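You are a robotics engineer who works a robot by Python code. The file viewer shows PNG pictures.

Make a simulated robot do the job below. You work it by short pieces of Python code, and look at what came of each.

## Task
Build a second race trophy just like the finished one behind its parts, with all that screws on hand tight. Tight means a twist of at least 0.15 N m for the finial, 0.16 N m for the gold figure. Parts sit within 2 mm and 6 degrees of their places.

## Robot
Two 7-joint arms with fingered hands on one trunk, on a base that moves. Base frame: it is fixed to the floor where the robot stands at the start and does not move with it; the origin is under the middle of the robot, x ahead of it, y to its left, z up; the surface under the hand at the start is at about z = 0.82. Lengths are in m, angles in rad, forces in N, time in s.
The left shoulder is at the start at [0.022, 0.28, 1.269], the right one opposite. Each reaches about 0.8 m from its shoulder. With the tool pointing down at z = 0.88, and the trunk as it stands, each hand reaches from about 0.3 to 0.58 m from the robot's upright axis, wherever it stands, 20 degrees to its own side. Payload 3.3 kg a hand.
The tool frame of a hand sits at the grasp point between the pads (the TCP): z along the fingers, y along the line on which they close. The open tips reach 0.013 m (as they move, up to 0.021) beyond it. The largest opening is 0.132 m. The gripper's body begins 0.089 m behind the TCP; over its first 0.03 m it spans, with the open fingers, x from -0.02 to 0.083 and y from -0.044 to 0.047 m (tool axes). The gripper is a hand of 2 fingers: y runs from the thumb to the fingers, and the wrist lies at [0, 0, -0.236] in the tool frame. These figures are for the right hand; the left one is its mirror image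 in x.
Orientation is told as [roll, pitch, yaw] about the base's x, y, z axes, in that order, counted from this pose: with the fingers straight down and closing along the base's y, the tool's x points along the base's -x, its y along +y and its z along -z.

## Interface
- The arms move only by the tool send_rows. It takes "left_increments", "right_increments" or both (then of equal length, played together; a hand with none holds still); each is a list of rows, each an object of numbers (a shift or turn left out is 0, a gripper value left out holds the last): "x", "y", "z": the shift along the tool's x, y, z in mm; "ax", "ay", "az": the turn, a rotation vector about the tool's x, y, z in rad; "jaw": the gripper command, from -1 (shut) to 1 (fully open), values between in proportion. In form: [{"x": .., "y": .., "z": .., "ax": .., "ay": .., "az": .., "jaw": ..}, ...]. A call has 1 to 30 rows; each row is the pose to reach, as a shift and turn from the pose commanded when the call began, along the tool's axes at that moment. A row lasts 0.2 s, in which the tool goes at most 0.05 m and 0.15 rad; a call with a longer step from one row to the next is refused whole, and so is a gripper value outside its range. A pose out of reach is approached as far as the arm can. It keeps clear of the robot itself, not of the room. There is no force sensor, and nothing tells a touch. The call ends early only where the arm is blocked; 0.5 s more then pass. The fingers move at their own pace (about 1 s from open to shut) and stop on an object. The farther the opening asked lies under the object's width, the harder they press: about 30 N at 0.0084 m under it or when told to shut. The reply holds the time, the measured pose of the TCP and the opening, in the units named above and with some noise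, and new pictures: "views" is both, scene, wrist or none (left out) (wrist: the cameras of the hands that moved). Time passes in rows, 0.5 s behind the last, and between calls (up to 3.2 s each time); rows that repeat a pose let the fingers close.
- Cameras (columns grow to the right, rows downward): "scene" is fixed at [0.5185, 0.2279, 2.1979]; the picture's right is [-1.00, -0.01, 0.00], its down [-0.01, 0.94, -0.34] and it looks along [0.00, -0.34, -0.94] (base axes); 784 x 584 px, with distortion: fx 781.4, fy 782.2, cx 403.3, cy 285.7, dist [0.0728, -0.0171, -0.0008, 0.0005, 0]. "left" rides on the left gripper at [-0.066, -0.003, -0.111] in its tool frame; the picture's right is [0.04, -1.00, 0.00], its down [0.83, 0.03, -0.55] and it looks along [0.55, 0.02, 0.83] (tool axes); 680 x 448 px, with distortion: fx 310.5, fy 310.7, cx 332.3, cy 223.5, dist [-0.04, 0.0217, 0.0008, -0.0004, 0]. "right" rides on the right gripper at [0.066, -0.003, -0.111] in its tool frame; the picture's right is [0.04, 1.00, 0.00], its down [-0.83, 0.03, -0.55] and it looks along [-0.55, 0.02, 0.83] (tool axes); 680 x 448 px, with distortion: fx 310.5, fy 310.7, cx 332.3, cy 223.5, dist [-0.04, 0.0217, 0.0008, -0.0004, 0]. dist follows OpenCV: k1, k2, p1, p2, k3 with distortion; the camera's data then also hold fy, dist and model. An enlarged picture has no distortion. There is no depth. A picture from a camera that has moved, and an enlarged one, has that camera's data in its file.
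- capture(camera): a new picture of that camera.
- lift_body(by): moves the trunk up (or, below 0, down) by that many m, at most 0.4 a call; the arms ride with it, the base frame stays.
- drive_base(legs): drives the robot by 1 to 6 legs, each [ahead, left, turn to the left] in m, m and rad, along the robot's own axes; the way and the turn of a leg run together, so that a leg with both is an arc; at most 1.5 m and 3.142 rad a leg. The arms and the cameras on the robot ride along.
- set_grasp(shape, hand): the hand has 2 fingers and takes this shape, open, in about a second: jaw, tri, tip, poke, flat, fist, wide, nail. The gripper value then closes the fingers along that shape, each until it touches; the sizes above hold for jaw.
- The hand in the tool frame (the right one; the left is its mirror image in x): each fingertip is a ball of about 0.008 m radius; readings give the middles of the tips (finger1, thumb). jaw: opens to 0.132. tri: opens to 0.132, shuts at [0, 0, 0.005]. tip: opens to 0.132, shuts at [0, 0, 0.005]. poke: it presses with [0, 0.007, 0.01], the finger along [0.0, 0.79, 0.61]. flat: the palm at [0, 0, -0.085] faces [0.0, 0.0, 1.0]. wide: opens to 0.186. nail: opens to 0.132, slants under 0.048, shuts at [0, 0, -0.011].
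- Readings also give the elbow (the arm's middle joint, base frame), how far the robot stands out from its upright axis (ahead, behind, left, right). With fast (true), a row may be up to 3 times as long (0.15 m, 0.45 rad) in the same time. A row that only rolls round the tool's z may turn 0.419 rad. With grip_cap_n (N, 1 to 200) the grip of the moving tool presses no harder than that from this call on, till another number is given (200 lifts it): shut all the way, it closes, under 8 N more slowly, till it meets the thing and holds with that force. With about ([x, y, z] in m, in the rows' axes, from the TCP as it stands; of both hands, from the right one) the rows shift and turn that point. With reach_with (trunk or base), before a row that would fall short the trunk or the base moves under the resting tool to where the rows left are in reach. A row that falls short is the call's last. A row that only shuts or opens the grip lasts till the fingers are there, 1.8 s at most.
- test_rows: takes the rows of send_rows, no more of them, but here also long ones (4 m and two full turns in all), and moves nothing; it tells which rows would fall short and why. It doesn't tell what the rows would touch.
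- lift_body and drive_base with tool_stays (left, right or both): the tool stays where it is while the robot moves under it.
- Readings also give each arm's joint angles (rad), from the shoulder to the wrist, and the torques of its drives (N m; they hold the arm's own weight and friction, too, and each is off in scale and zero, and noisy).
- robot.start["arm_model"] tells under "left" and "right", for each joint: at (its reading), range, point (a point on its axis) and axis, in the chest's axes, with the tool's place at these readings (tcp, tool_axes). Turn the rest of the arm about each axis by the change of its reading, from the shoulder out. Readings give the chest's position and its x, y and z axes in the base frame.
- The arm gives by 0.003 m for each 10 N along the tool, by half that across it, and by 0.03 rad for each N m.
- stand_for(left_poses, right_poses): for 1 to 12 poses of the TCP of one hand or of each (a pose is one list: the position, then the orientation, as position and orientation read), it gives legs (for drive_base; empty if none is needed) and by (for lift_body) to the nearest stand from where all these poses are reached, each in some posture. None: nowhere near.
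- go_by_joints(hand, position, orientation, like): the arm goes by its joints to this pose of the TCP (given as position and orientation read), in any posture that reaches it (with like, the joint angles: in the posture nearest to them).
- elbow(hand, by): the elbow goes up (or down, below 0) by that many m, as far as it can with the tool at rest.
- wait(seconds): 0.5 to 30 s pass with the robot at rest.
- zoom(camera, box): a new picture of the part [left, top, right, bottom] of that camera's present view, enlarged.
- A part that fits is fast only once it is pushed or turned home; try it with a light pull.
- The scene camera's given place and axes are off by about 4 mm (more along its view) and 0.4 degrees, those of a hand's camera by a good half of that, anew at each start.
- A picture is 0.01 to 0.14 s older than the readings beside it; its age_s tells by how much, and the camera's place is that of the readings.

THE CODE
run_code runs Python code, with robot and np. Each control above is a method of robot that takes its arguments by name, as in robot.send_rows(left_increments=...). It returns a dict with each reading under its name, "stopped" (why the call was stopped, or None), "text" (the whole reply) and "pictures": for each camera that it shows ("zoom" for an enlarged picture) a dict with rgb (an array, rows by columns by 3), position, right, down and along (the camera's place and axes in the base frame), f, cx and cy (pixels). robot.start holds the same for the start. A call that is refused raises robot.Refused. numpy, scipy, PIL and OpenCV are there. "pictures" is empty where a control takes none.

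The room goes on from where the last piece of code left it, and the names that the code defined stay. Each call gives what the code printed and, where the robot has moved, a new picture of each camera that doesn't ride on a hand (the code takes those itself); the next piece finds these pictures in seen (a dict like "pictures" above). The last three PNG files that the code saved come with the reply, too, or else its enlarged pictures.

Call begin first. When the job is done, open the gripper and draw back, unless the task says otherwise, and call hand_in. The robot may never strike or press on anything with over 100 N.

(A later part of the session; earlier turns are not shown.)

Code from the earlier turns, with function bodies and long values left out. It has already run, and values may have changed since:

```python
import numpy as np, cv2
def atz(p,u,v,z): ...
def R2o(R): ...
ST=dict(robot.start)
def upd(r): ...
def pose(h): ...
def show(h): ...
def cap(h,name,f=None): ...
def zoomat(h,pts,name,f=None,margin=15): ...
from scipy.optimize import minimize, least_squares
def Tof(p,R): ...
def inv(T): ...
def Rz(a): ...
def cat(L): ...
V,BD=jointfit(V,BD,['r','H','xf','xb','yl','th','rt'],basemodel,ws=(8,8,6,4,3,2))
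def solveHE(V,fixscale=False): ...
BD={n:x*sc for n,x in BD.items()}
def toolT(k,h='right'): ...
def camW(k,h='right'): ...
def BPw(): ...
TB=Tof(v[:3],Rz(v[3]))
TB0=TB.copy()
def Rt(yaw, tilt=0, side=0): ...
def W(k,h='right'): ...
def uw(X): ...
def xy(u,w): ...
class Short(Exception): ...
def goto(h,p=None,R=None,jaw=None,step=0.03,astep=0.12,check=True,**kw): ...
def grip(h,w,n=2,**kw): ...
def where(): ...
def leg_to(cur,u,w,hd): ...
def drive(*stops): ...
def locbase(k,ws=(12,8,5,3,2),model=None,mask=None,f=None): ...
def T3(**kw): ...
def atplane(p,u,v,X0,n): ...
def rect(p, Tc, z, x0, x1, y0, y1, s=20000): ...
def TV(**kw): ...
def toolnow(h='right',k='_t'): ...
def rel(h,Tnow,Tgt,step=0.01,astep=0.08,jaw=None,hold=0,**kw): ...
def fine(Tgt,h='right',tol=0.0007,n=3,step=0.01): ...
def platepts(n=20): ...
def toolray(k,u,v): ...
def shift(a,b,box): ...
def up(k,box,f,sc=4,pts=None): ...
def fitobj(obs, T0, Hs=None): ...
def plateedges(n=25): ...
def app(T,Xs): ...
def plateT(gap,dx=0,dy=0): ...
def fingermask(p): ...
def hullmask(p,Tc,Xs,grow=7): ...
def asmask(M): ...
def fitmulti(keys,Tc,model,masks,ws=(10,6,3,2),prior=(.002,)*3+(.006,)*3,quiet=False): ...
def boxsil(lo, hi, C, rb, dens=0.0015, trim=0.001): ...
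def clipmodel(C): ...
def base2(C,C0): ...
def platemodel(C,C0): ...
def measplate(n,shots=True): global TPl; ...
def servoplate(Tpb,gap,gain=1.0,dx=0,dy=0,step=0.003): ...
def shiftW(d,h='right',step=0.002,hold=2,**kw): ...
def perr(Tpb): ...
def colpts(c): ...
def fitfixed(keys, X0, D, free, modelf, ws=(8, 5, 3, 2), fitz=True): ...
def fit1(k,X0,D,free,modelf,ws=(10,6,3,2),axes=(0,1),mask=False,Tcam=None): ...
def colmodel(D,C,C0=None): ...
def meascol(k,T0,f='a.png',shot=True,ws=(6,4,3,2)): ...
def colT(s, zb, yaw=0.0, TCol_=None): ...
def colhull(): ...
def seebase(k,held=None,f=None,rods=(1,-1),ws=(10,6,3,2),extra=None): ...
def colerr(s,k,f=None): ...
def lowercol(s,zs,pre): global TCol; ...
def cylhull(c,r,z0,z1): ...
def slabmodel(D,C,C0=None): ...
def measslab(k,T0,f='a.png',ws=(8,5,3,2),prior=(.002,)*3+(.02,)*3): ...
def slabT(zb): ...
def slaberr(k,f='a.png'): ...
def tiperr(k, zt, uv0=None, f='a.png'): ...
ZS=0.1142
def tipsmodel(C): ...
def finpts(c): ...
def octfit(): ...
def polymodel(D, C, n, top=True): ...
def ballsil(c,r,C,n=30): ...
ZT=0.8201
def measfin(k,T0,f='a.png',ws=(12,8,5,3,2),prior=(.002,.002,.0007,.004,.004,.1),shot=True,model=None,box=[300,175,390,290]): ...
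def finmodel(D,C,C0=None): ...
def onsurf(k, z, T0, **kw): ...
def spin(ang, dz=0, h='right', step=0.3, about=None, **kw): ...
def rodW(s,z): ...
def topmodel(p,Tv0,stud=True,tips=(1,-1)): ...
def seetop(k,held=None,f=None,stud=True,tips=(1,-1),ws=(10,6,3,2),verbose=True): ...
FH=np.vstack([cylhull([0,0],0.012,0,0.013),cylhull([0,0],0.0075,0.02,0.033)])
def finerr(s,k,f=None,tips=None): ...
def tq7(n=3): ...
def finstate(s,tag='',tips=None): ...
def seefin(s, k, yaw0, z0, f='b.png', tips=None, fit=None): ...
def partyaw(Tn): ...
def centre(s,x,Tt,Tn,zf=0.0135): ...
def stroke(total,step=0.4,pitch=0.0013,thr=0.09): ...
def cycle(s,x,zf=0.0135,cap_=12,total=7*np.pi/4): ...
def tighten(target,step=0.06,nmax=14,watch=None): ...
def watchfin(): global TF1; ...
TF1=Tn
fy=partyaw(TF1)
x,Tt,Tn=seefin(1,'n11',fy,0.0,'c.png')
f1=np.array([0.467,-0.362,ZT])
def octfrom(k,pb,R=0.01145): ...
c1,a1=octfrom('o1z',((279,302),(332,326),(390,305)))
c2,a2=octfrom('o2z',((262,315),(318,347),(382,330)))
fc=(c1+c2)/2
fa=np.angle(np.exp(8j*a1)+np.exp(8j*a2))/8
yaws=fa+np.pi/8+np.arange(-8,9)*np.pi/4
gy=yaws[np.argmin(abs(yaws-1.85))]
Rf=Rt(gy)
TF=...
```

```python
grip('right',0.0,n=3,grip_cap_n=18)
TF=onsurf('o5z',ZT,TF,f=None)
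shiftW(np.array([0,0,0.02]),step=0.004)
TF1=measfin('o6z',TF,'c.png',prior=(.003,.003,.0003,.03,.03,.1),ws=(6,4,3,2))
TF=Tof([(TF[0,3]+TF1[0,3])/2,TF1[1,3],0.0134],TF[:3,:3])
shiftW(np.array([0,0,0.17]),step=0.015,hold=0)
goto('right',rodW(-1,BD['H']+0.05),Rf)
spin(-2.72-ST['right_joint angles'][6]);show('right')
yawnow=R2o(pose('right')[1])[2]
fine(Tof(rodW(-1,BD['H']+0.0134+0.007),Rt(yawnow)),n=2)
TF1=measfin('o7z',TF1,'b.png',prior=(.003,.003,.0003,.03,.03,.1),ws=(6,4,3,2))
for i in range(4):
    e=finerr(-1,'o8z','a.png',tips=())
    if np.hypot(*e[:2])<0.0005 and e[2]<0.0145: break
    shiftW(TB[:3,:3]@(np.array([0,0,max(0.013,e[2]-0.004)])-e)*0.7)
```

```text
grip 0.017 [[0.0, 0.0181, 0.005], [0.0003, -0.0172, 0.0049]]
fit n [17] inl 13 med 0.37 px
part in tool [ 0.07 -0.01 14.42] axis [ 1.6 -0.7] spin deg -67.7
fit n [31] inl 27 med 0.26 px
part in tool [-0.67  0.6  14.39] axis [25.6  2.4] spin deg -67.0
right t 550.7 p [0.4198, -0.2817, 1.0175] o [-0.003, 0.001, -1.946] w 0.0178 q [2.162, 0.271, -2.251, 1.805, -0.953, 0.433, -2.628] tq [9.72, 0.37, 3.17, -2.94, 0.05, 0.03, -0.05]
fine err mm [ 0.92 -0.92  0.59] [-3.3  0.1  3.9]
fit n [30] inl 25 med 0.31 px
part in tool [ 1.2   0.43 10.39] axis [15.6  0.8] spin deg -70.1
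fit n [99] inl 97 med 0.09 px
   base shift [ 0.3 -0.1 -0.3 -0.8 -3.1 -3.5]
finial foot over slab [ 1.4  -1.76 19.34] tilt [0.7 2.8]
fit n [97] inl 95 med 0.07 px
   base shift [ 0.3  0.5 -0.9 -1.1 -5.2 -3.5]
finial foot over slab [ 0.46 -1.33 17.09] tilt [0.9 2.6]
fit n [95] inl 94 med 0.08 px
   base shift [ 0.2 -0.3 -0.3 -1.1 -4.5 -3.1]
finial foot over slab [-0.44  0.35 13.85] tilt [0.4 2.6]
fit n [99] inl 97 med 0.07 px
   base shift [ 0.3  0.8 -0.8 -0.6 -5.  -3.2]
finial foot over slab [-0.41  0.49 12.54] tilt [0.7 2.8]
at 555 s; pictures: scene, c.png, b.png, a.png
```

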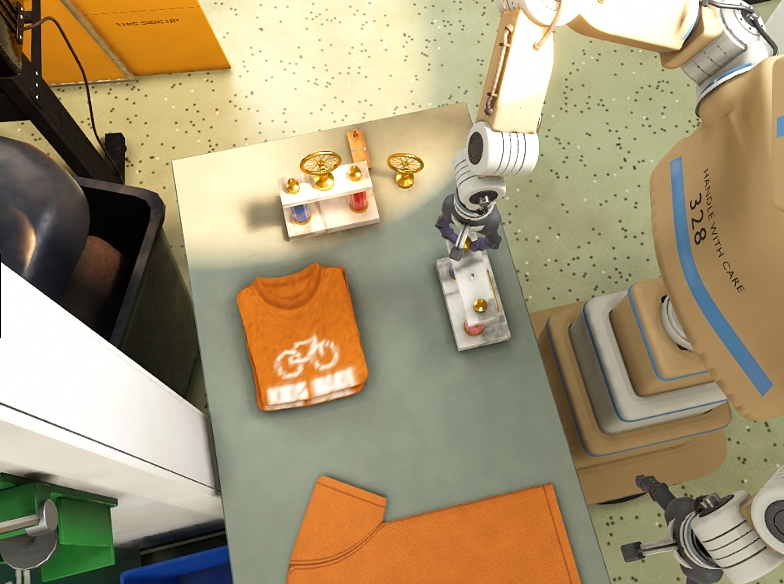

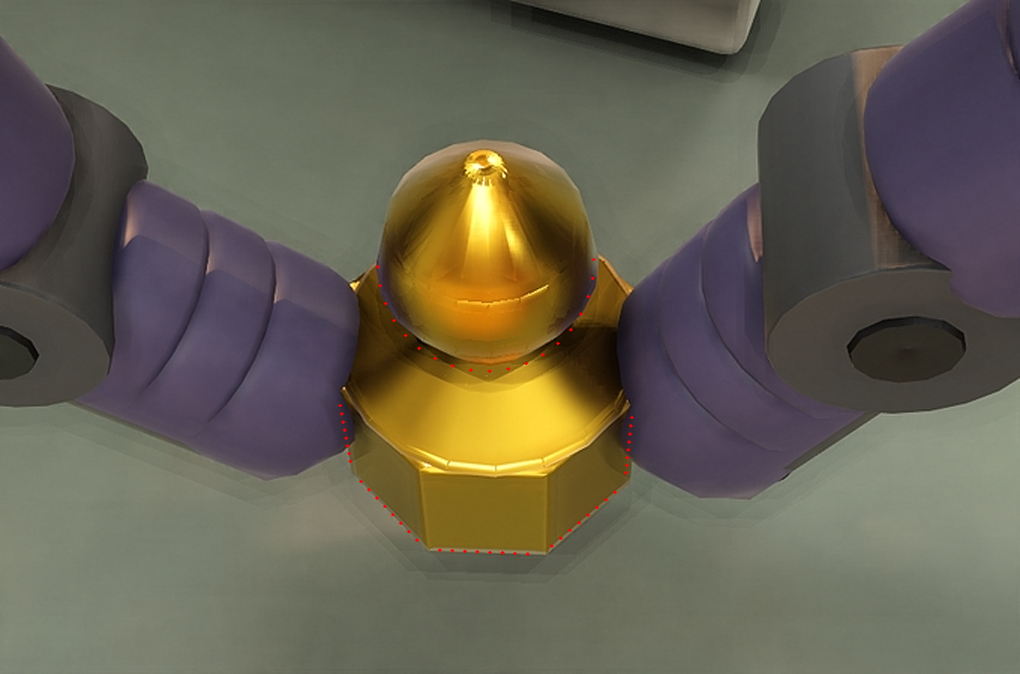

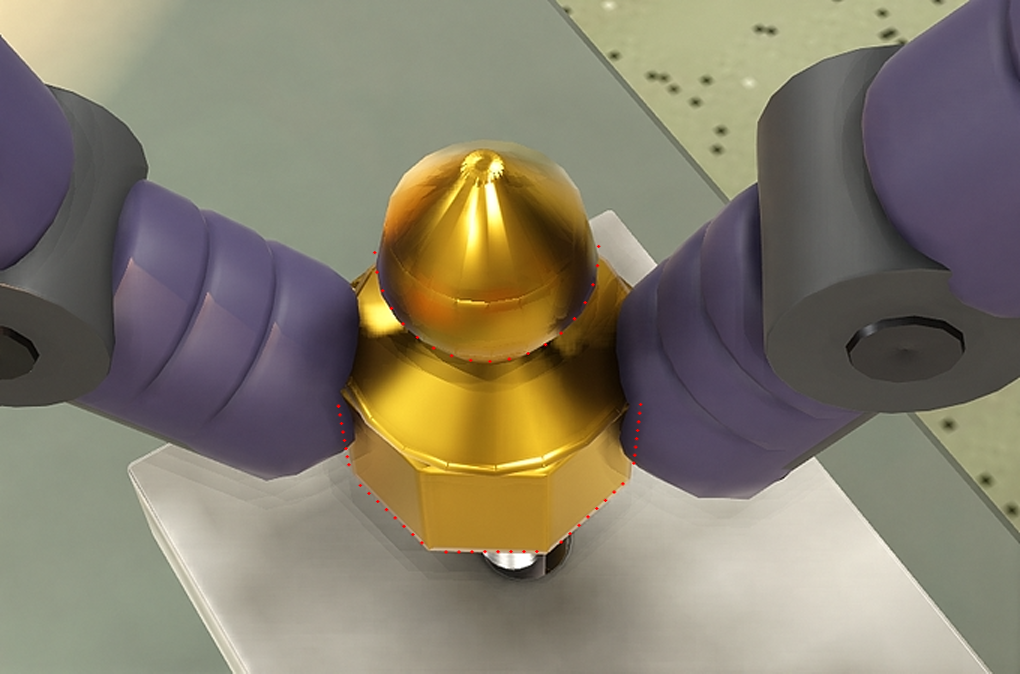

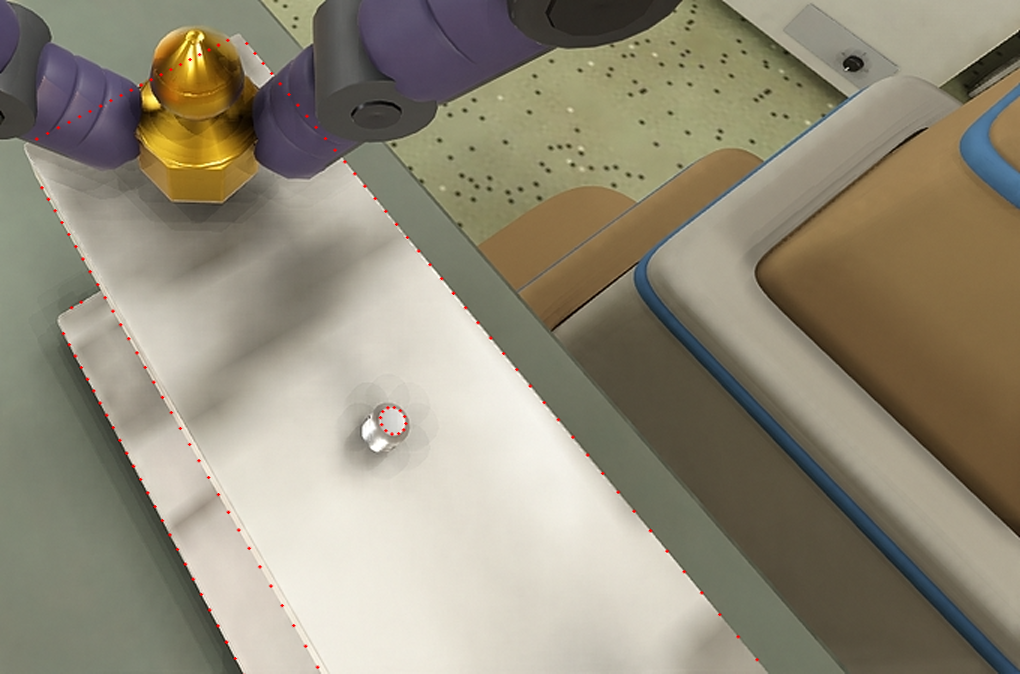

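```python
e=finerr(-1,'o8z',tips=());cz=e[2]
for i in range(13):
    st_=0.001 if cz>0.006 else 0.0008
    d=np.array([-e[0]*0.4,-e[1]*0.4,-st_]);shiftW(TB[:3,:3]@d,step=0.001,hold=2);cz-=st_
    Tt=seetop('n9z',app(TF,FH),tips=(),verbose=False);e=(Tt@TF)[:3,3]-[0,-.055,ZS]
    print('cmd %.1f'%(cz*1000),'is',(e*1000).round(2),ST['right_joint torques'])
    if e[2]-cz>0.0014: break
TF1=measfin('n10z',TF,'b.png',prior=(.003,.003,.0003,.03,.03,.1),ws=(6,4,3,2))
```

```text
fit n [96] inl 96 med 0.09 px
   base shift [-0.3 -1.  -0.3 -1.7 -4.6 -4. ]
finial foot over slab [-0.38  0.68 13.42] tilt [0.4 2.7]
cmd 12.4 is [ 0.65  0.58 12.13] [10.17, 0.84, 3.3, -2.01, 0.02, -0.06, -0.01]
cmd 11.4 is [ 0.44 -0.17 11.72] [9.92, 0.03, 3.2, -2.32, 0.05, 0.04, -0.04]
cmd 10.4 is [ 0.41 -0.01 10.4 ] [10.2, 0.76, 3.38, -2.12, 0.03, 0.0, -0.05]
cmd 9.4 is [0.47 0.11 9.12] [10.21, 0.34, 3.34, -1.98, 0.05, 0.0, -0.03]
cmd 8.4 is [0.47 0.1  9.17] [9.98, 0.71, 3.24, -2.28, 0.06, 0.02, -0.04]
cmd 7.4 is [ 0.17 -0.68  7.68] [10.14, -0.12, 3.51, -2.47, 0.0, 0.11, -0.02]
cmd 6.4 is [ 0.27 -0.38  7.56] [9.66, -0.01, 3.25, -2.53, 0.05, -0.12, -0.03]
cmd 5.4 is [0.06 0.06 5.39] [9.76, 0.82, 3.48, -1.79, 0.16, 0.4, -0.04]
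cmd 4.6 is [ 0.39 -0.17  4.57] [10.48, 0.21, 3.61, -1.78, 0.15, 0.3, -0.02]
cmd 3.8 is [ 0.22 -0.14  4.47] [9.89, 0.58, 3.48, -1.13, 0.21, 0.85, -0.02]
cmd 3.0 is [ 0.28 -0.15  4.41] [9.45, -0.35, 3.16, -1.85, 0.21, 0.32, -0.03]
cmd 2.2 is [0.17 0.06 4.08] [8.73, -0.84, 3.61, -1.12, 0.55, 0.89, -0.06]
fit n [27] inl 24 med 0.16 px
part in tool [1.74 0.76 8.6 ] axis [21.4 -3.5] spin deg -66.8
at 566 s; pictures: scene, b.png
```

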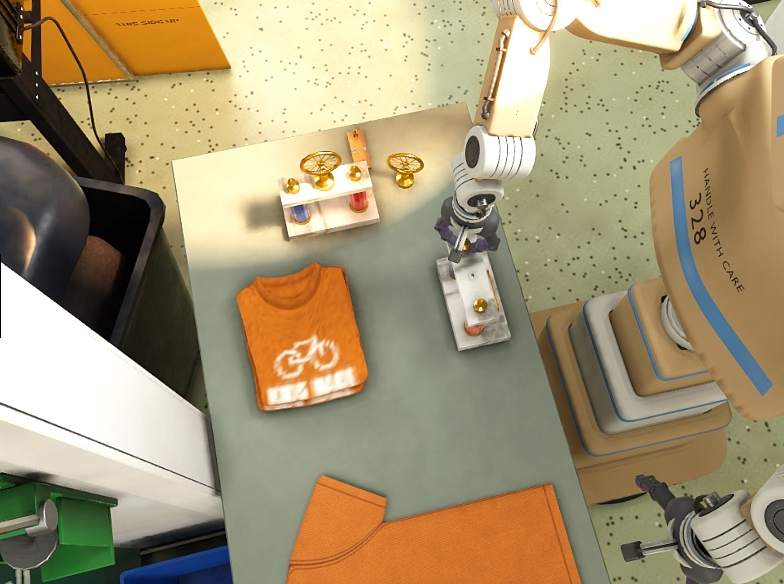

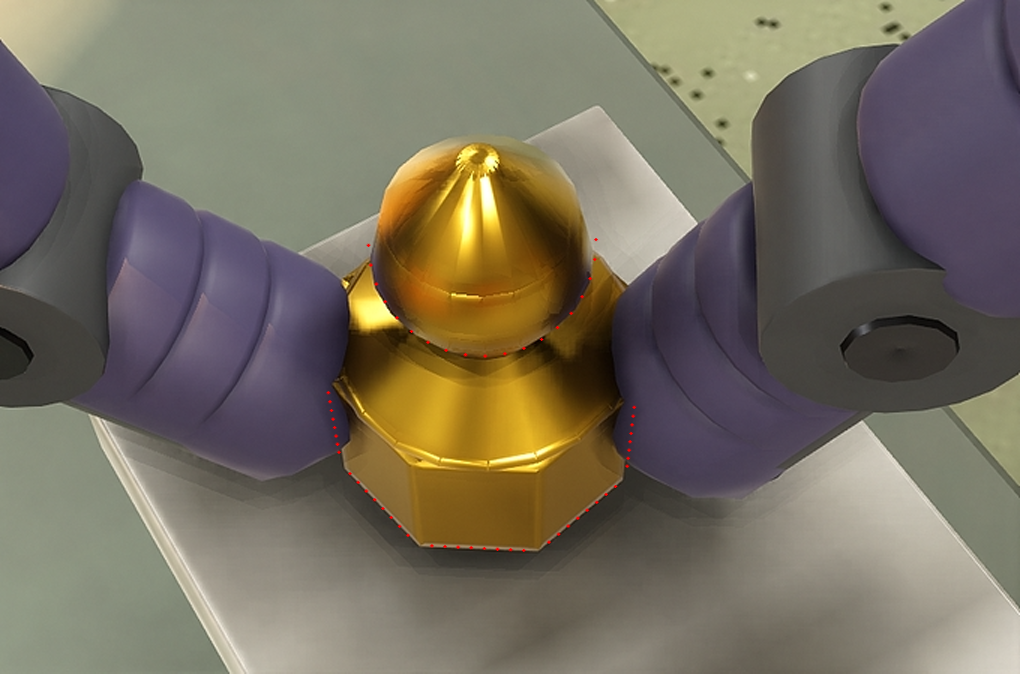

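```python
dn=stroke(7*np.pi/4,step=0.5,pitch=0.0008);finstate(-1,tips=())
TF1=measfin('n10z',TF,'b.png',prior=(.003,.003,.0003,.03,.03,.1),ws=(8,6,4,3,2));fy=partyaw(TF1)
grip('right',0.033,n=2)
x,Tt,Tn=seefin(-1,'n11',fy,0.0035,'c.png')
shiftW(np.array([0,0,0.001]))
x,dn=cycle(-1,x,zf=0.0132)
grip('right',0.033,n=2)
x,Tt,Tn=seefin(-1,'n11',x[1]-dn,x[0]-0.0009,'c.png')
```

```text
turned 5.50 tq7 [0.01, -0.02, 0.02, -0.01, -0.05, -0.01, 0.0, 0.0, -0.05, 0.0, -0.02] w 0.018
 tcp [-0.08  1.23 16.48] q7 2.773 tq [9.12, -0.83, 4.14, -0.02, 0.65, 1.12, -0.02] base [-0.3 -0.1 -6.1] w 0.018
fit n [29] inl 26 med 0.21 px
part in tool [1.04 0.22 9.28] axis [13.5  3.9] spin deg -68.7
grip 0.0323 [[0.0, 0.0239, 0.0049], [0.0, -0.0247, 0.0057]]
gap 2.51 mm turn 164.2 in tool [-2.79 -0.1  12.83] spin 26.6
gap 2.95 mm turn 164.8 in tool [-0.1   1.66 12.55] spin 25.9
gap 2.98 mm turn 163.2 in tool [-0.52  1.51 12.66] spin 24.1
gap 3.01 mm turn 163.4 in tool [-0.28  0.35 13.43] spin 23.8
grip 0.0176 [[-0.0007, 0.0164, 0.0053], [0.0006, -0.0163, 0.0048]]
turned 5.50 tq7 [-0.03, -0.02, -0.01, 0.01, -0.01, 0.02, -0.07, -0.043, -0.02, -0.02, -0.03, -0.05, 0.01, -0.06, -0.04, -0.01, -0.01, -0.04, -0.03, 0.0] w 0.0162
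 tcp [ 0.24  0.77 16.35] q7 2.836 tq [10.6, -0.2, 4.32, -1.88, 0.03, 0.07, 0.0] base [-0.9 -0.7 -4.8] w 0.0162
grip 0.0323 [[0.0002, 0.0249, 0.006], [-0.0005, -0.0251, 0.0058]]
gap 2.68 mm turn -151.8 in tool [-0.17 -0.29 13.85] spin 24.0
at 603 s; pictures: scene, b.png, a.png, c.png
```

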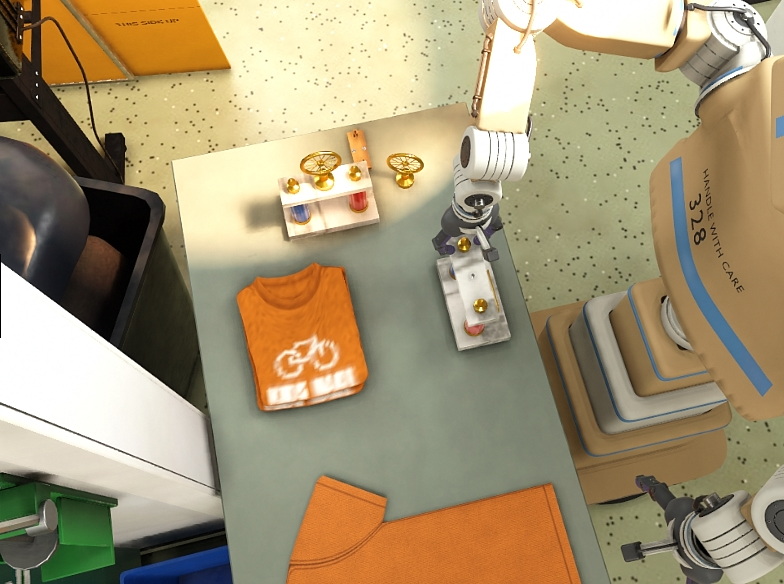

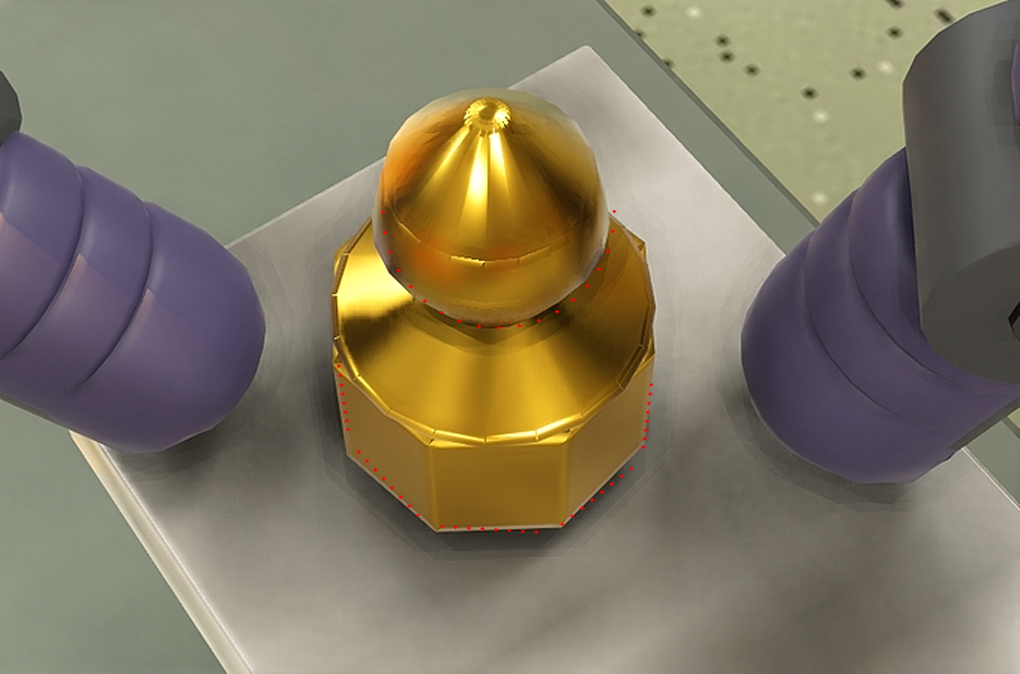

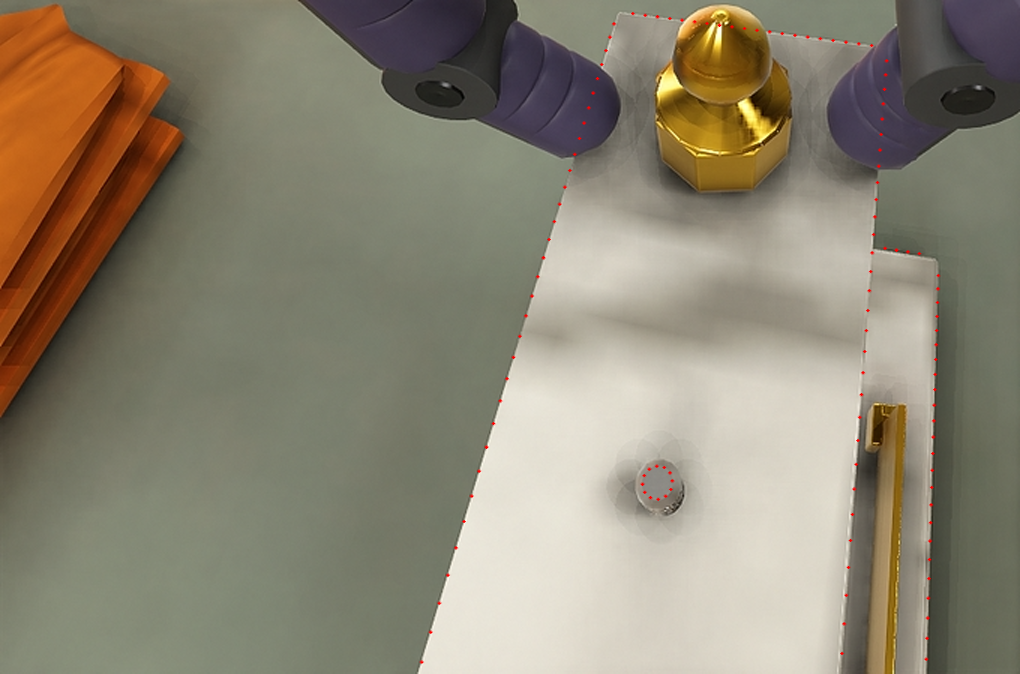

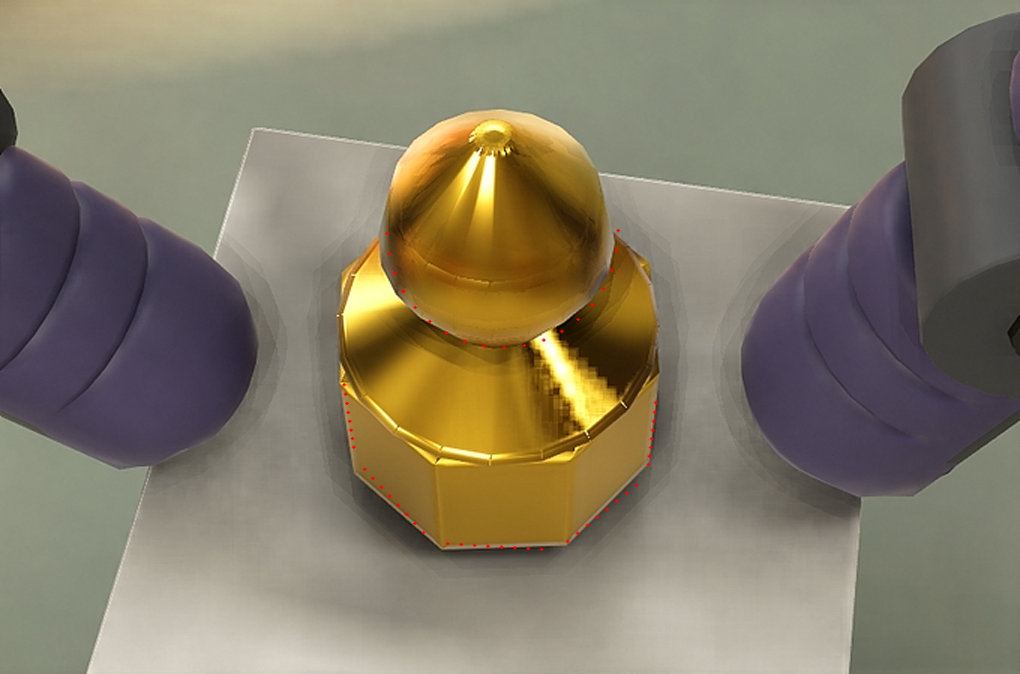

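```python
for j in range(4):
    x,dn=cycle(-1,x,zf=max(0.0132,0.0152-x[0]))
    if dn<7*np.pi/4-0.2 or abs(ST['right_joint torques'][6])>0.06: x=x-[dn/6283,dn];break
    grip('right',0.033,n=2)
    x,Tt,Tn=seefin(-1,'n11',x[1]-dn,x[0]-0.0009,'c.png')
TF1=measfin('n10z',Tof([0,0,0.0135],TF1[:3,:3]),'b.png',prior=(.003,.003,.0003,.03,.03,.3),ws=(10,6,4,3,2))
```

```text
gap 2.00 mm turn -150.7 in tool [-0.53  0.34 14.89] spin 22.9
gap 2.08 mm turn -151.7 in tool [-0.17 -1.05 13.43] spin 23.9
gap 2.23 mm turn -152.3 in tool [ 0.11 -0.06 13.18] spin 24.5
grip 0.0157 [[-0.0005, 0.0163, 0.0046], [0.0001, -0.0162, 0.0042]]
turned 5.50 tq7 [0.01, -0.02, -0.01, -0.04, -0.03, -0.03, 0.01, -0.02, -0.06, -0.02, -0.01, -0.03, 0.0, -0.06, -0.04, -0.04, -0.05, 0.02, -0.05] w 0.0127
 tcp [ 0.51  0.58 15.38] q7 2.817 tq [10.58, -0.21, 4.3, -1.58, 0.04, 0.11, -0.05] base [-1.   0.  -9.3] w 0.0127
grip 0.0333 [[0.0004, 0.0244, 0.0043], [0.0, -0.025, 0.0052]]
gap 0.82 mm turn -466.3 in tool [-0.69 -0.53 15.41] spin 23.6
gap 1.08 mm turn -465.4 in tool [-0.15  0.52 14.7 ] spin 22.9
gap 1.26 mm turn -466.2 in tool [ 0.77 -0.08 14.5 ] spin 23.4
gap 1.32 mm turn -466.4 in tool [-0.3   0.42 14.18] spin 23.6
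gap 1.21 mm turn -467.0 in tool [-0.3   0.38 14.43] spin 24.1
grip 0.0176 [[-0.0004, 0.0159, 0.0051], [0.0001, -0.0158, 0.0043]]
turned 5.50 tq7 [-0.06, -0.01, -0.03, 0.0, 0.0, 0.01, 0.0, 0.0, -0.05, -0.01, -0.02, -0.01, -0.03, -0.03, 0.0, -0.02, 0.01, -0.03, -0.02] w 0.0168
 tcp [ 0.78  0.1  15.22] q7 2.817 tq [10.67, -0.49, 4.46, -1.48, -0.04, 0.25, -0.02] base [-0.6 -0.2 -6.7] w 0.0168
grip 0.0343 [[0.0, 0.0248, 0.0046], [0.0004, -0.0251, 0.0036]]
gap 0.41 mm turn -781.4 in tool [-0.98 -0.57 16.01] spin 23.7
gap 0.43 mm turn -781.5 in tool [-0.09 -0.11 15.7 ] spin 23.9
gap 0.35 mm turn -782.0 in tool [-0.07 -0.38 15.96] spin 24.1
gap 0.52 mm turn -781.6 in tool [-0.14 -0.36 14.79] spin 23.6
grip 0.0179 [[-0.0005, 0.0165, 0.0052], [0.0004, -0.0174, 0.0037]]
turned 4.50 tq7 [-0.02, -0.04, -0.01, -0.01, 0.0, -0.06, 0.0, -0.04, 0.0, -0.03, 0.02, 0.02, 0.04, 0.06, 0.1, 0.093] w 0.013
 tcp [ 0.17  0.48 14.67] q7 1.831 tq [10.13, 1.42, 3.08, -1.32, -0.56, 0.14, 0.1] base [-0.4  0.2 -7.5] w 0.013
fit n [26] inl 23 med 0.21 px
part in tool [ 0.19 -0.27 13.32] axis [0.2 3.2] spin deg -82.6
at 669 s; pictures: scene, c.png, a.png, b.png
```

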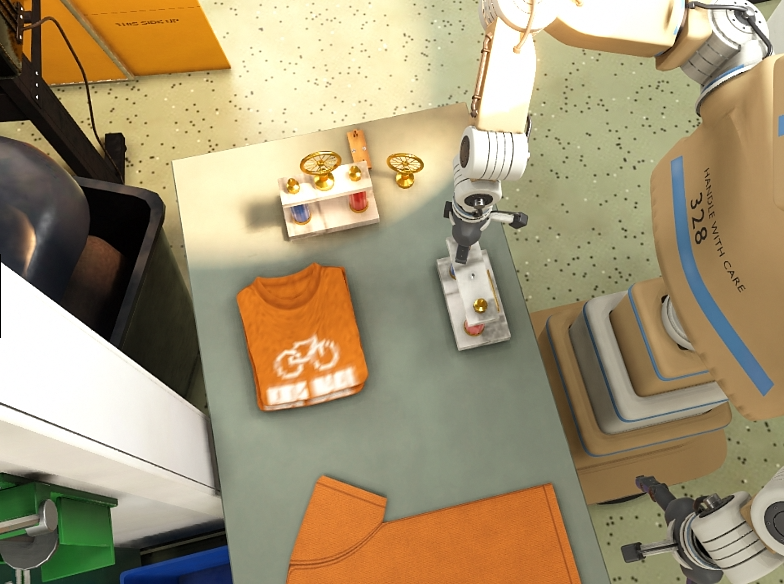

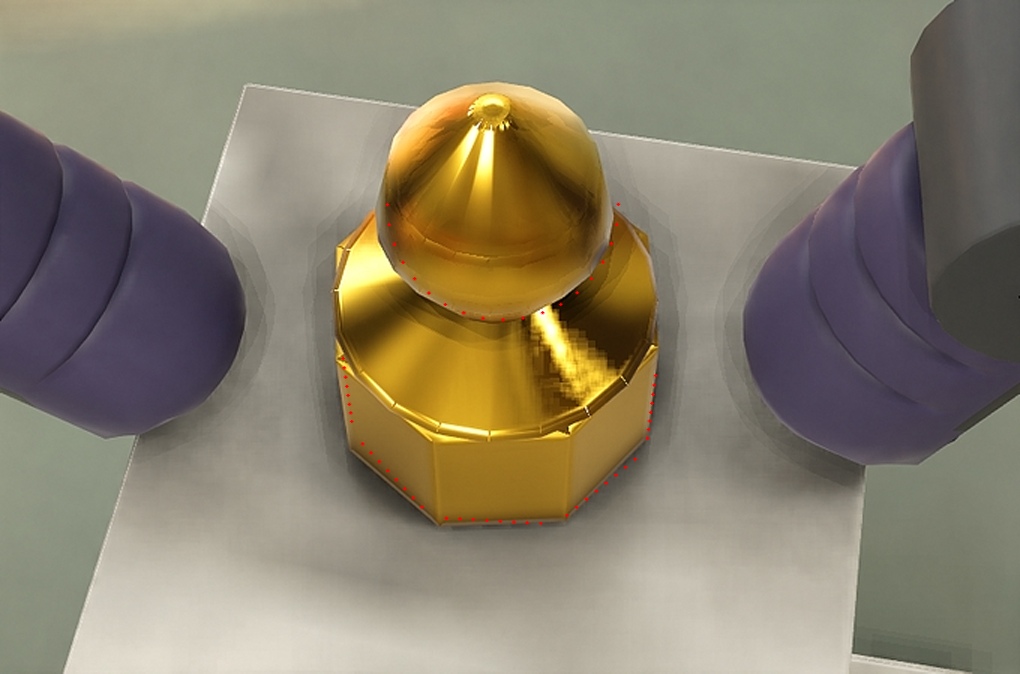

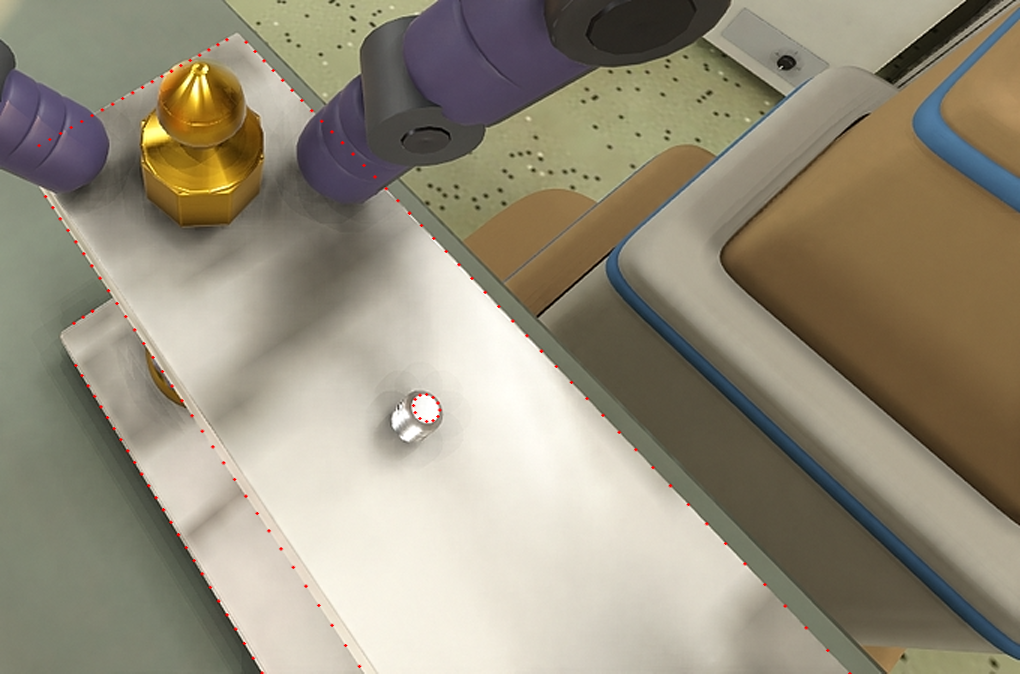

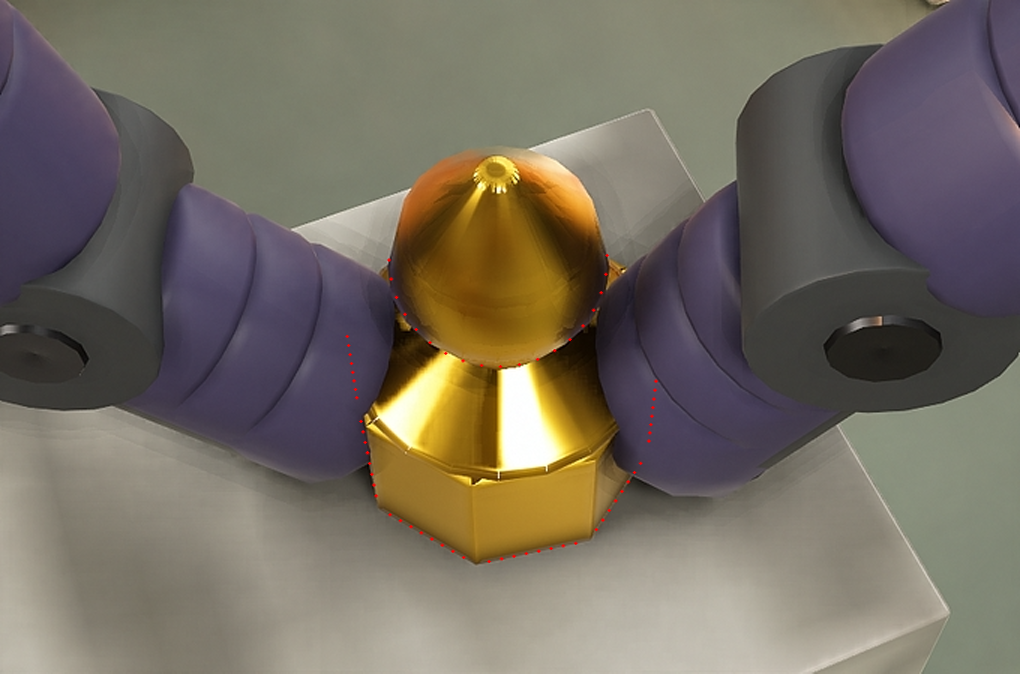

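```python
fy=partyaw(TF1)
grip('right',0.033,n=2);print('free tq7',tq7(4))
x,Tt,Tn=seefin(-1,'n11',fy,0.0004,'c.png')
sp=(np.arctan2(Tn[1,0],Tn[0,0])%(np.pi/4))-np.pi/8
spin(sp-np.pi/4-0.1);spin(0.1);x,Tt,Tn=seefin(-1,'n12',x[1],x[0]);b0=tq7(5);print('free after cw',b0)
x,Tt,Tn=centre(-1,x,Tt,Tn,0.0141);xa0=x.copy()
grip('right',0.0,n=3,grip_cap_n=30);print('gripped',tq7(3))
TF1=Tn
tighten(0.245,nmax=14,watch=watchfin);print('hold',tq7(6));finstate(-1,tips=())
```

```text
grip 0.0338 [[0.0, 0.0238, 0.0053], [-0.0008, -0.0254, 0.0038]]
free tq7 -0.04000000000000001
gap 0.43 mm turn -136.9 in tool [-0.1  -0.07 14.52] spin 21.4
gap 1.05 mm turn -135.2 in tool [-0.33 -0.13 13.48] spin 21.0
free after cw -0.030000000000000006
gap 1.01 mm turn -136.0 in tool [-0.42 -0.13 14.35] spin 21.7
grip 0.0187 [[0.0002, 0.0143, 0.0039], [-0.0008, -0.0162, 0.0045]]
gripped 0.0
0 tq7 0.067 q7 1.112 yaw 0.529 w 0.0187 [11.7, -0.03, 5.08, -2.39, 0.56, -0.21, 0.09]
fit n [36] inl 31 med 0.45 px
part in tool [-0.05  0.09 12.93] axis [11.3  4.7] spin deg -30.1
1 tq7 0.123 q7 1.175 yaw 0.469 w 0.0187 [11.77, 0.04, 5.01, -2.53, 0.5, -0.33, 0.12]
fit n [32] inl 27 med 0.31 px
part in tool [ 0.07  0.17 12.92] axis [ 7.1 -2. ] spin deg -31.4
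2 tq7 0.117 q7 1.232 yaw 0.405 w 0.0185 [12.07, 0.06, 5.12, -2.67, 0.56, -0.26, 0.1]
fit n [34] inl 27 med 0.27 px
part in tool [ 0.05  0.04 12.87] axis [11.8 -1.8] spin deg -31.6
3 tq7 0.130 q7 1.293 yaw 0.348 w 0.0185 [11.63, 0.2, 5.04, -2.5, 0.51, -0.25, 0.13]
fit n [23] inl 19 med 0.32 px
part in tool [-0.2   0.34 12.87] axis [ 24.7 -14.9] spin deg -35.0
4 tq7 0.137 q7 1.353 yaw 0.291 w 0.0185 [11.87, 0.09, 5.22, -2.6, 0.6, -0.36, 0.11]
fit n [27] inl 22 med 0.35 px
part in tool [-0.09  0.4  13.02] axis [ 19.2 -18.9] spin deg -32.3
5 tq7 0.160 q7 1.405 yaw 0.232 w 0.0184 [11.44, -0.16, 5.1, -2.66, 0.65, -0.35, 0.15]
fit n [29] inl 23 med 0.40 px
part in tool [-0.19  0.44 12.96] axis [ 25.2 -22.7] spin deg -33.0
6 tq7 0.150 q7 1.464 yaw 0.169 w 0.0184 [11.25, -0.06, 4.65, -2.35, 0.6, -0.25, 0.15]
fit n [28] inl 20 med 0.35 px
part in tool [-0.24  0.43 13.05] axis [ 23.3 -21.5] spin deg -33.4
7 tq7 0.173 q7 1.518 yaw 0.112 w 0.0184 [11.64, 0.08, 5.22, -2.38, 0.54, -0.07, 0.16]
fit n [22] inl 21 med 0.16 px
part in tool [-0.24  0.46 13.05] axis [ 23.4 -21.8] spin deg -34.0
8 tq7 0.147 q7 1.574 yaw 0.052 w 0.0184 [12.08, 0.29, 5.21, -3.02, 0.56, -0.82, 0.16]
fit n [32] inl 27 med 0.33 px
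part in tool [-0.05  0.44 13.15] axis [ 21.  -21.2] spin deg -34.2
9 tq7 0.140 q7 1.634 yaw -0.009 w 0.0184 [11.57, 0.64, 4.28, -2.75, 0.1, -0.87, 0.12]
fit n [31] inl 22 med 0.21 px
part in tool [-0.05  0.61 13.13] axis [ 17.9 -22.9] spin deg -32.7
10 tq7 0.163 q7 1.689 yaw -0.068 w 0.0184 [11.78, 1.0, 4.62, -2.35, 0.03, -0.17, 0.16]
fit n [25] inl 18 med 0.32 px
part in tool [-0.56  0.61 14.7 ] axis [ 1.3 -8.4] spin deg -37.7
11 tq7 0.180 q7 1.747 yaw -0.128 w 0.0187 [11.71, 0.99, 4.52, -2.23, -0.06, -0.02, 0.18]
fit n [27] inl 19 med 0.44 px
part in tool [-0.6   0.7  14.75] axis [  1.8 -11.8] spin deg -38.8
12 tq7 0.210 q7 1.801 yaw -0.189 w 0.0187 [12.15, 1.37, 4.44, -2.85, -0.05, -0.89, 0.22]
fit n [27] inl 22 med 0.24 px
part in tool [-0.63  0.6  14.92] axis [ 9.4 -2.3] spin deg -36.1
13 tq7 0.210 q7 1.861 yaw -0.246 w 0.0187 [11.87, 1.2, 4.51, -2.4, -0.1, -0.25, 0.21]
fit n [27] inl 24 med 0.23 px
part in tool [-0.83  0.71 14.78] axis [ 7.3 -5.8] spin deg -36.3
hold 0.21
 tcp [-0.46  0.09 15.39] q7 1.861 tq [11.76, 1.29, 4.54, -2.17, -0.1, -0.24, 0.21] base [  1.1   0.  -40. ] w 0.0187
at 706 s; pictures: scene, c.png, a.png, b.png
```

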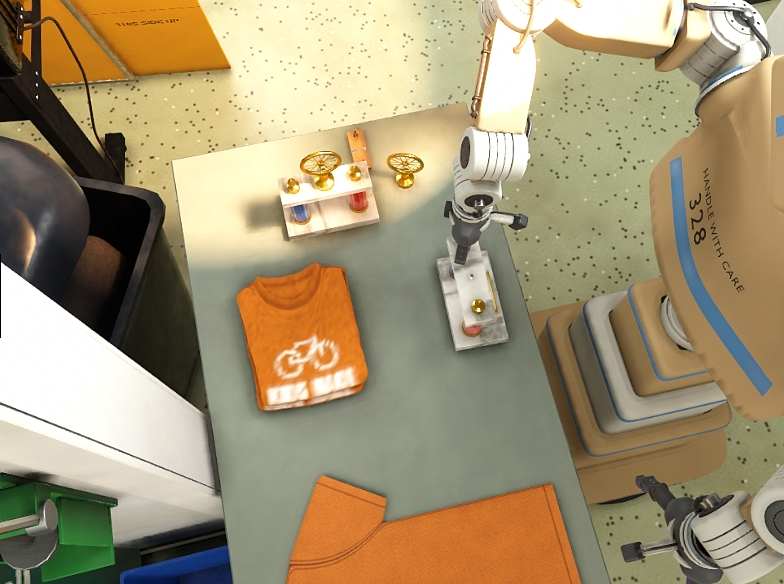

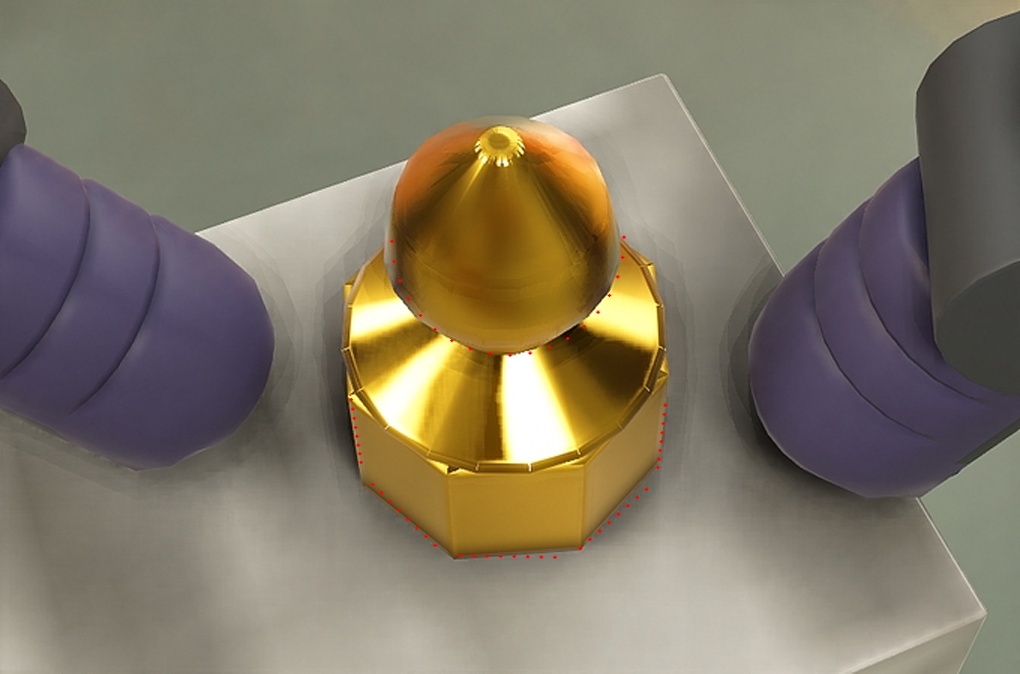

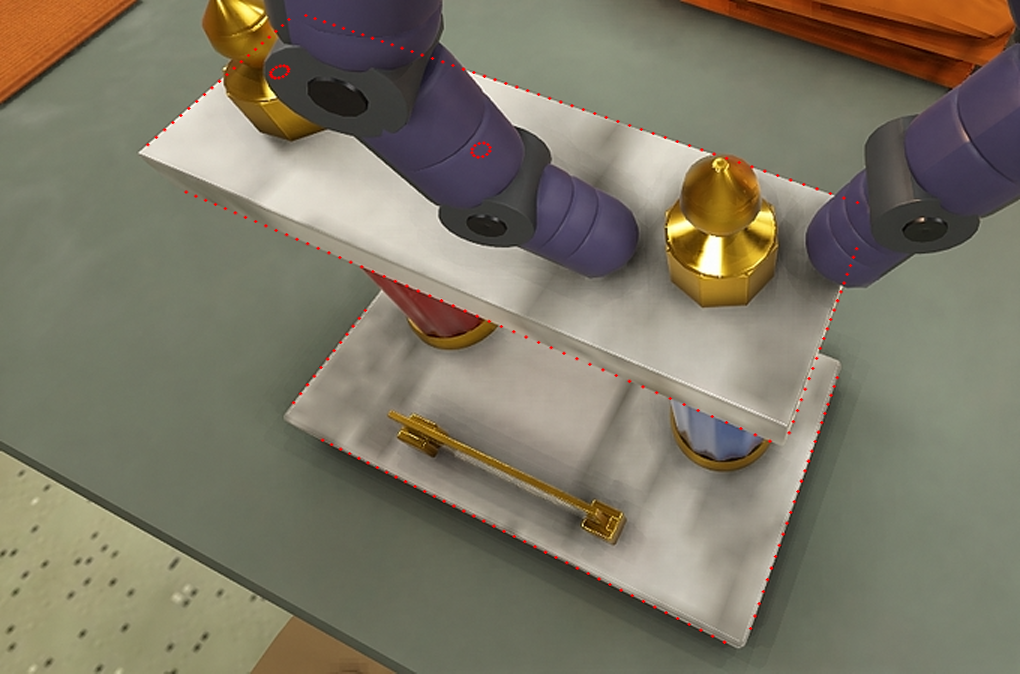

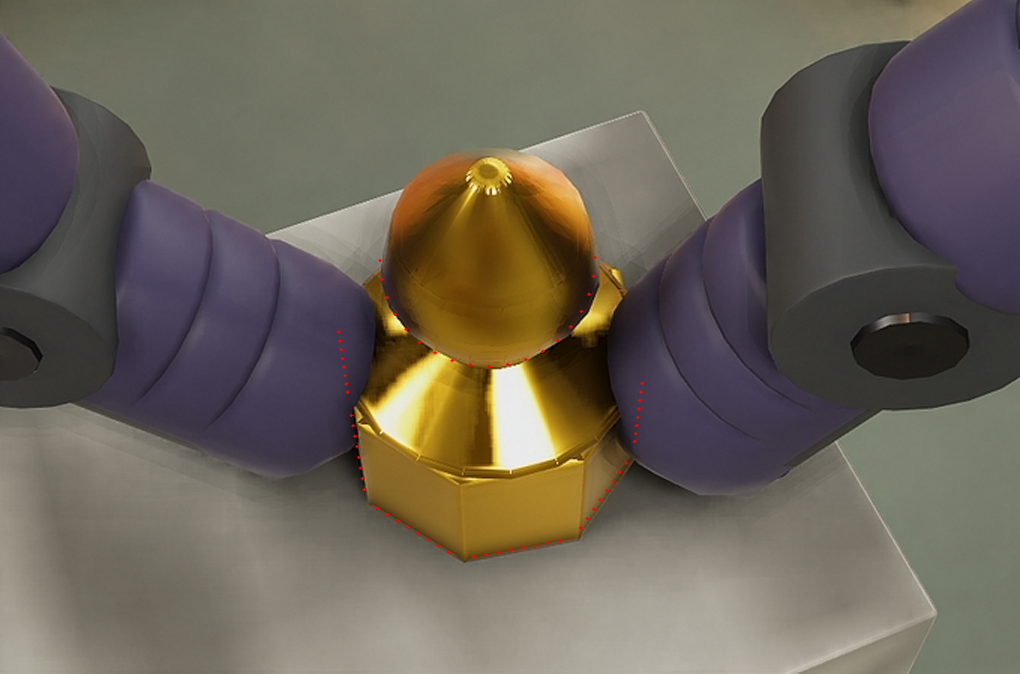

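```python
def updTB(k):
    global TB
    Tb=camW(k)@inv(V[k]);c=app(Tb,[0,0,0.1])[0];TB=Tof([c[0],c[1],TB0[2,3]],Rz(np.arctan2(Tb[1,0],Tb[0,0])));print('TB',TB[:3,3],np.arctan2(Tb[1,0],Tb[0,0]))
seetop('n9z',app(TF,FH),'a.png',tips=(),ws=(25,15,10,6,3,2));updTB('n9z')
seetop('n9z',app(TF,FH),'a.png',tips=());updTB('n9z')
shiftW(np.array([0,0,-0.0022]),step=0.001);print(ST['right_joint torques'],tq7(3))
def wb(): finstate(-1,tips=())
tighten(0.26,nmax=6,watch=wb);print('hold',tq7(6));watchfin()
```

```text
fit n [125] inl 117 med 0.10 px
   base shift [  1.1   0.   -0.4   0.9  -0.2 -40.1]
TB [ 0.4068 -0.227   0.8429] 0.1907241842025816
fit n [122] inl 109 med 0.13 px
   base shift [ 0.1  0.1 -0.3 -0.1 -0.6 -0.4]
TB [ 0.4067 -0.2269  0.8429] 0.1903683404715029
[9.54, 0.85, 3.62, -1.61, 0.17, -0.29, 0.25] 0.21999999999999997
0 tq7 0.167 q7 1.916 yaw -0.306 w 0.0188 [10.23, 0.96, 3.62, -2.75, 0.29, -1.32, 0.15]
 tcp [-1.2   0.23 14.46] q7 1.916 tq [10.23, 0.96, 3.62, -2.75, 0.29, -1.32, 0.15] base [ 1.1  0.7 -1. ] w 0.0188
1 tq7 -0.013 q7 1.993 yaw -0.376 w 0.017 [10.22, 1.79, 2.83, -2.36, -0.59, -1.22, -0.04]
 tcp [-0.74  2.63 14.87] q7 1.993 tq [10.22, 1.79, 2.83, -2.36, -0.59, -1.22, -0.04] base [ 0.2 -0.1  5.8] w 0.017
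2 tq7 0.083 q7 2.044 yaw -0.429 w 0.017 [10.35, 2.11, 2.62, -2.73, -0.75, -1.44, 0.07]
 tcp [-0.32  2.23 13.48] q7 2.044 tq [10.35, 2.11, 2.62, -2.73, -0.75, -1.44, 0.07] base [ 0.7 -0.4  4.2] w 0.017
3 tq7 0.113 q7 2.096 yaw -0.489 w 0.0171 [9.81, 3.06, 1.92, -2.73, -1.13, -1.69, 0.12]
 tcp [-0.81  3.75 15.23] q7 2.096 tq [9.81, 3.06, 1.92, -2.73, -1.13, -1.69, 0.12] base [0.2 0.  1.6] w 0.0171
4 tq7 0.147 q7 2.15 yaw -0.547 w 0.017 [10.23, 2.71, 2.26, -2.73, -1.13, -1.5, 0.13]
 tcp [-0.98  4.4  15.48] q7 2.15 tq [10.23, 2.71, 2.26, -2.73, -1.13, -1.5, 0.13] base [ 0.6 -0.6  3.5] w 0.017
5 tq7 0.187 q7 2.206 yaw -0.603 w 0.0169 [10.14, 2.61, 2.29, -2.69, -1.08, -1.49, 0.16]
 tcp [-0.31  3.72 13.6 ] q7 2.206 tq [10.14, 2.61, 2.29, -2.69, -1.08, -1.49, 0.16] base [ 1.5 -1.6  0.9] w 0.0169
hold 0.155
fit n [1] inl 1 med 0.00 px
part in tool [-0.71  0.59 14.78] axis [ 7.6 -6.1] spin deg -36.3
at 722 s; pictures: scene, a.png, b.png
```

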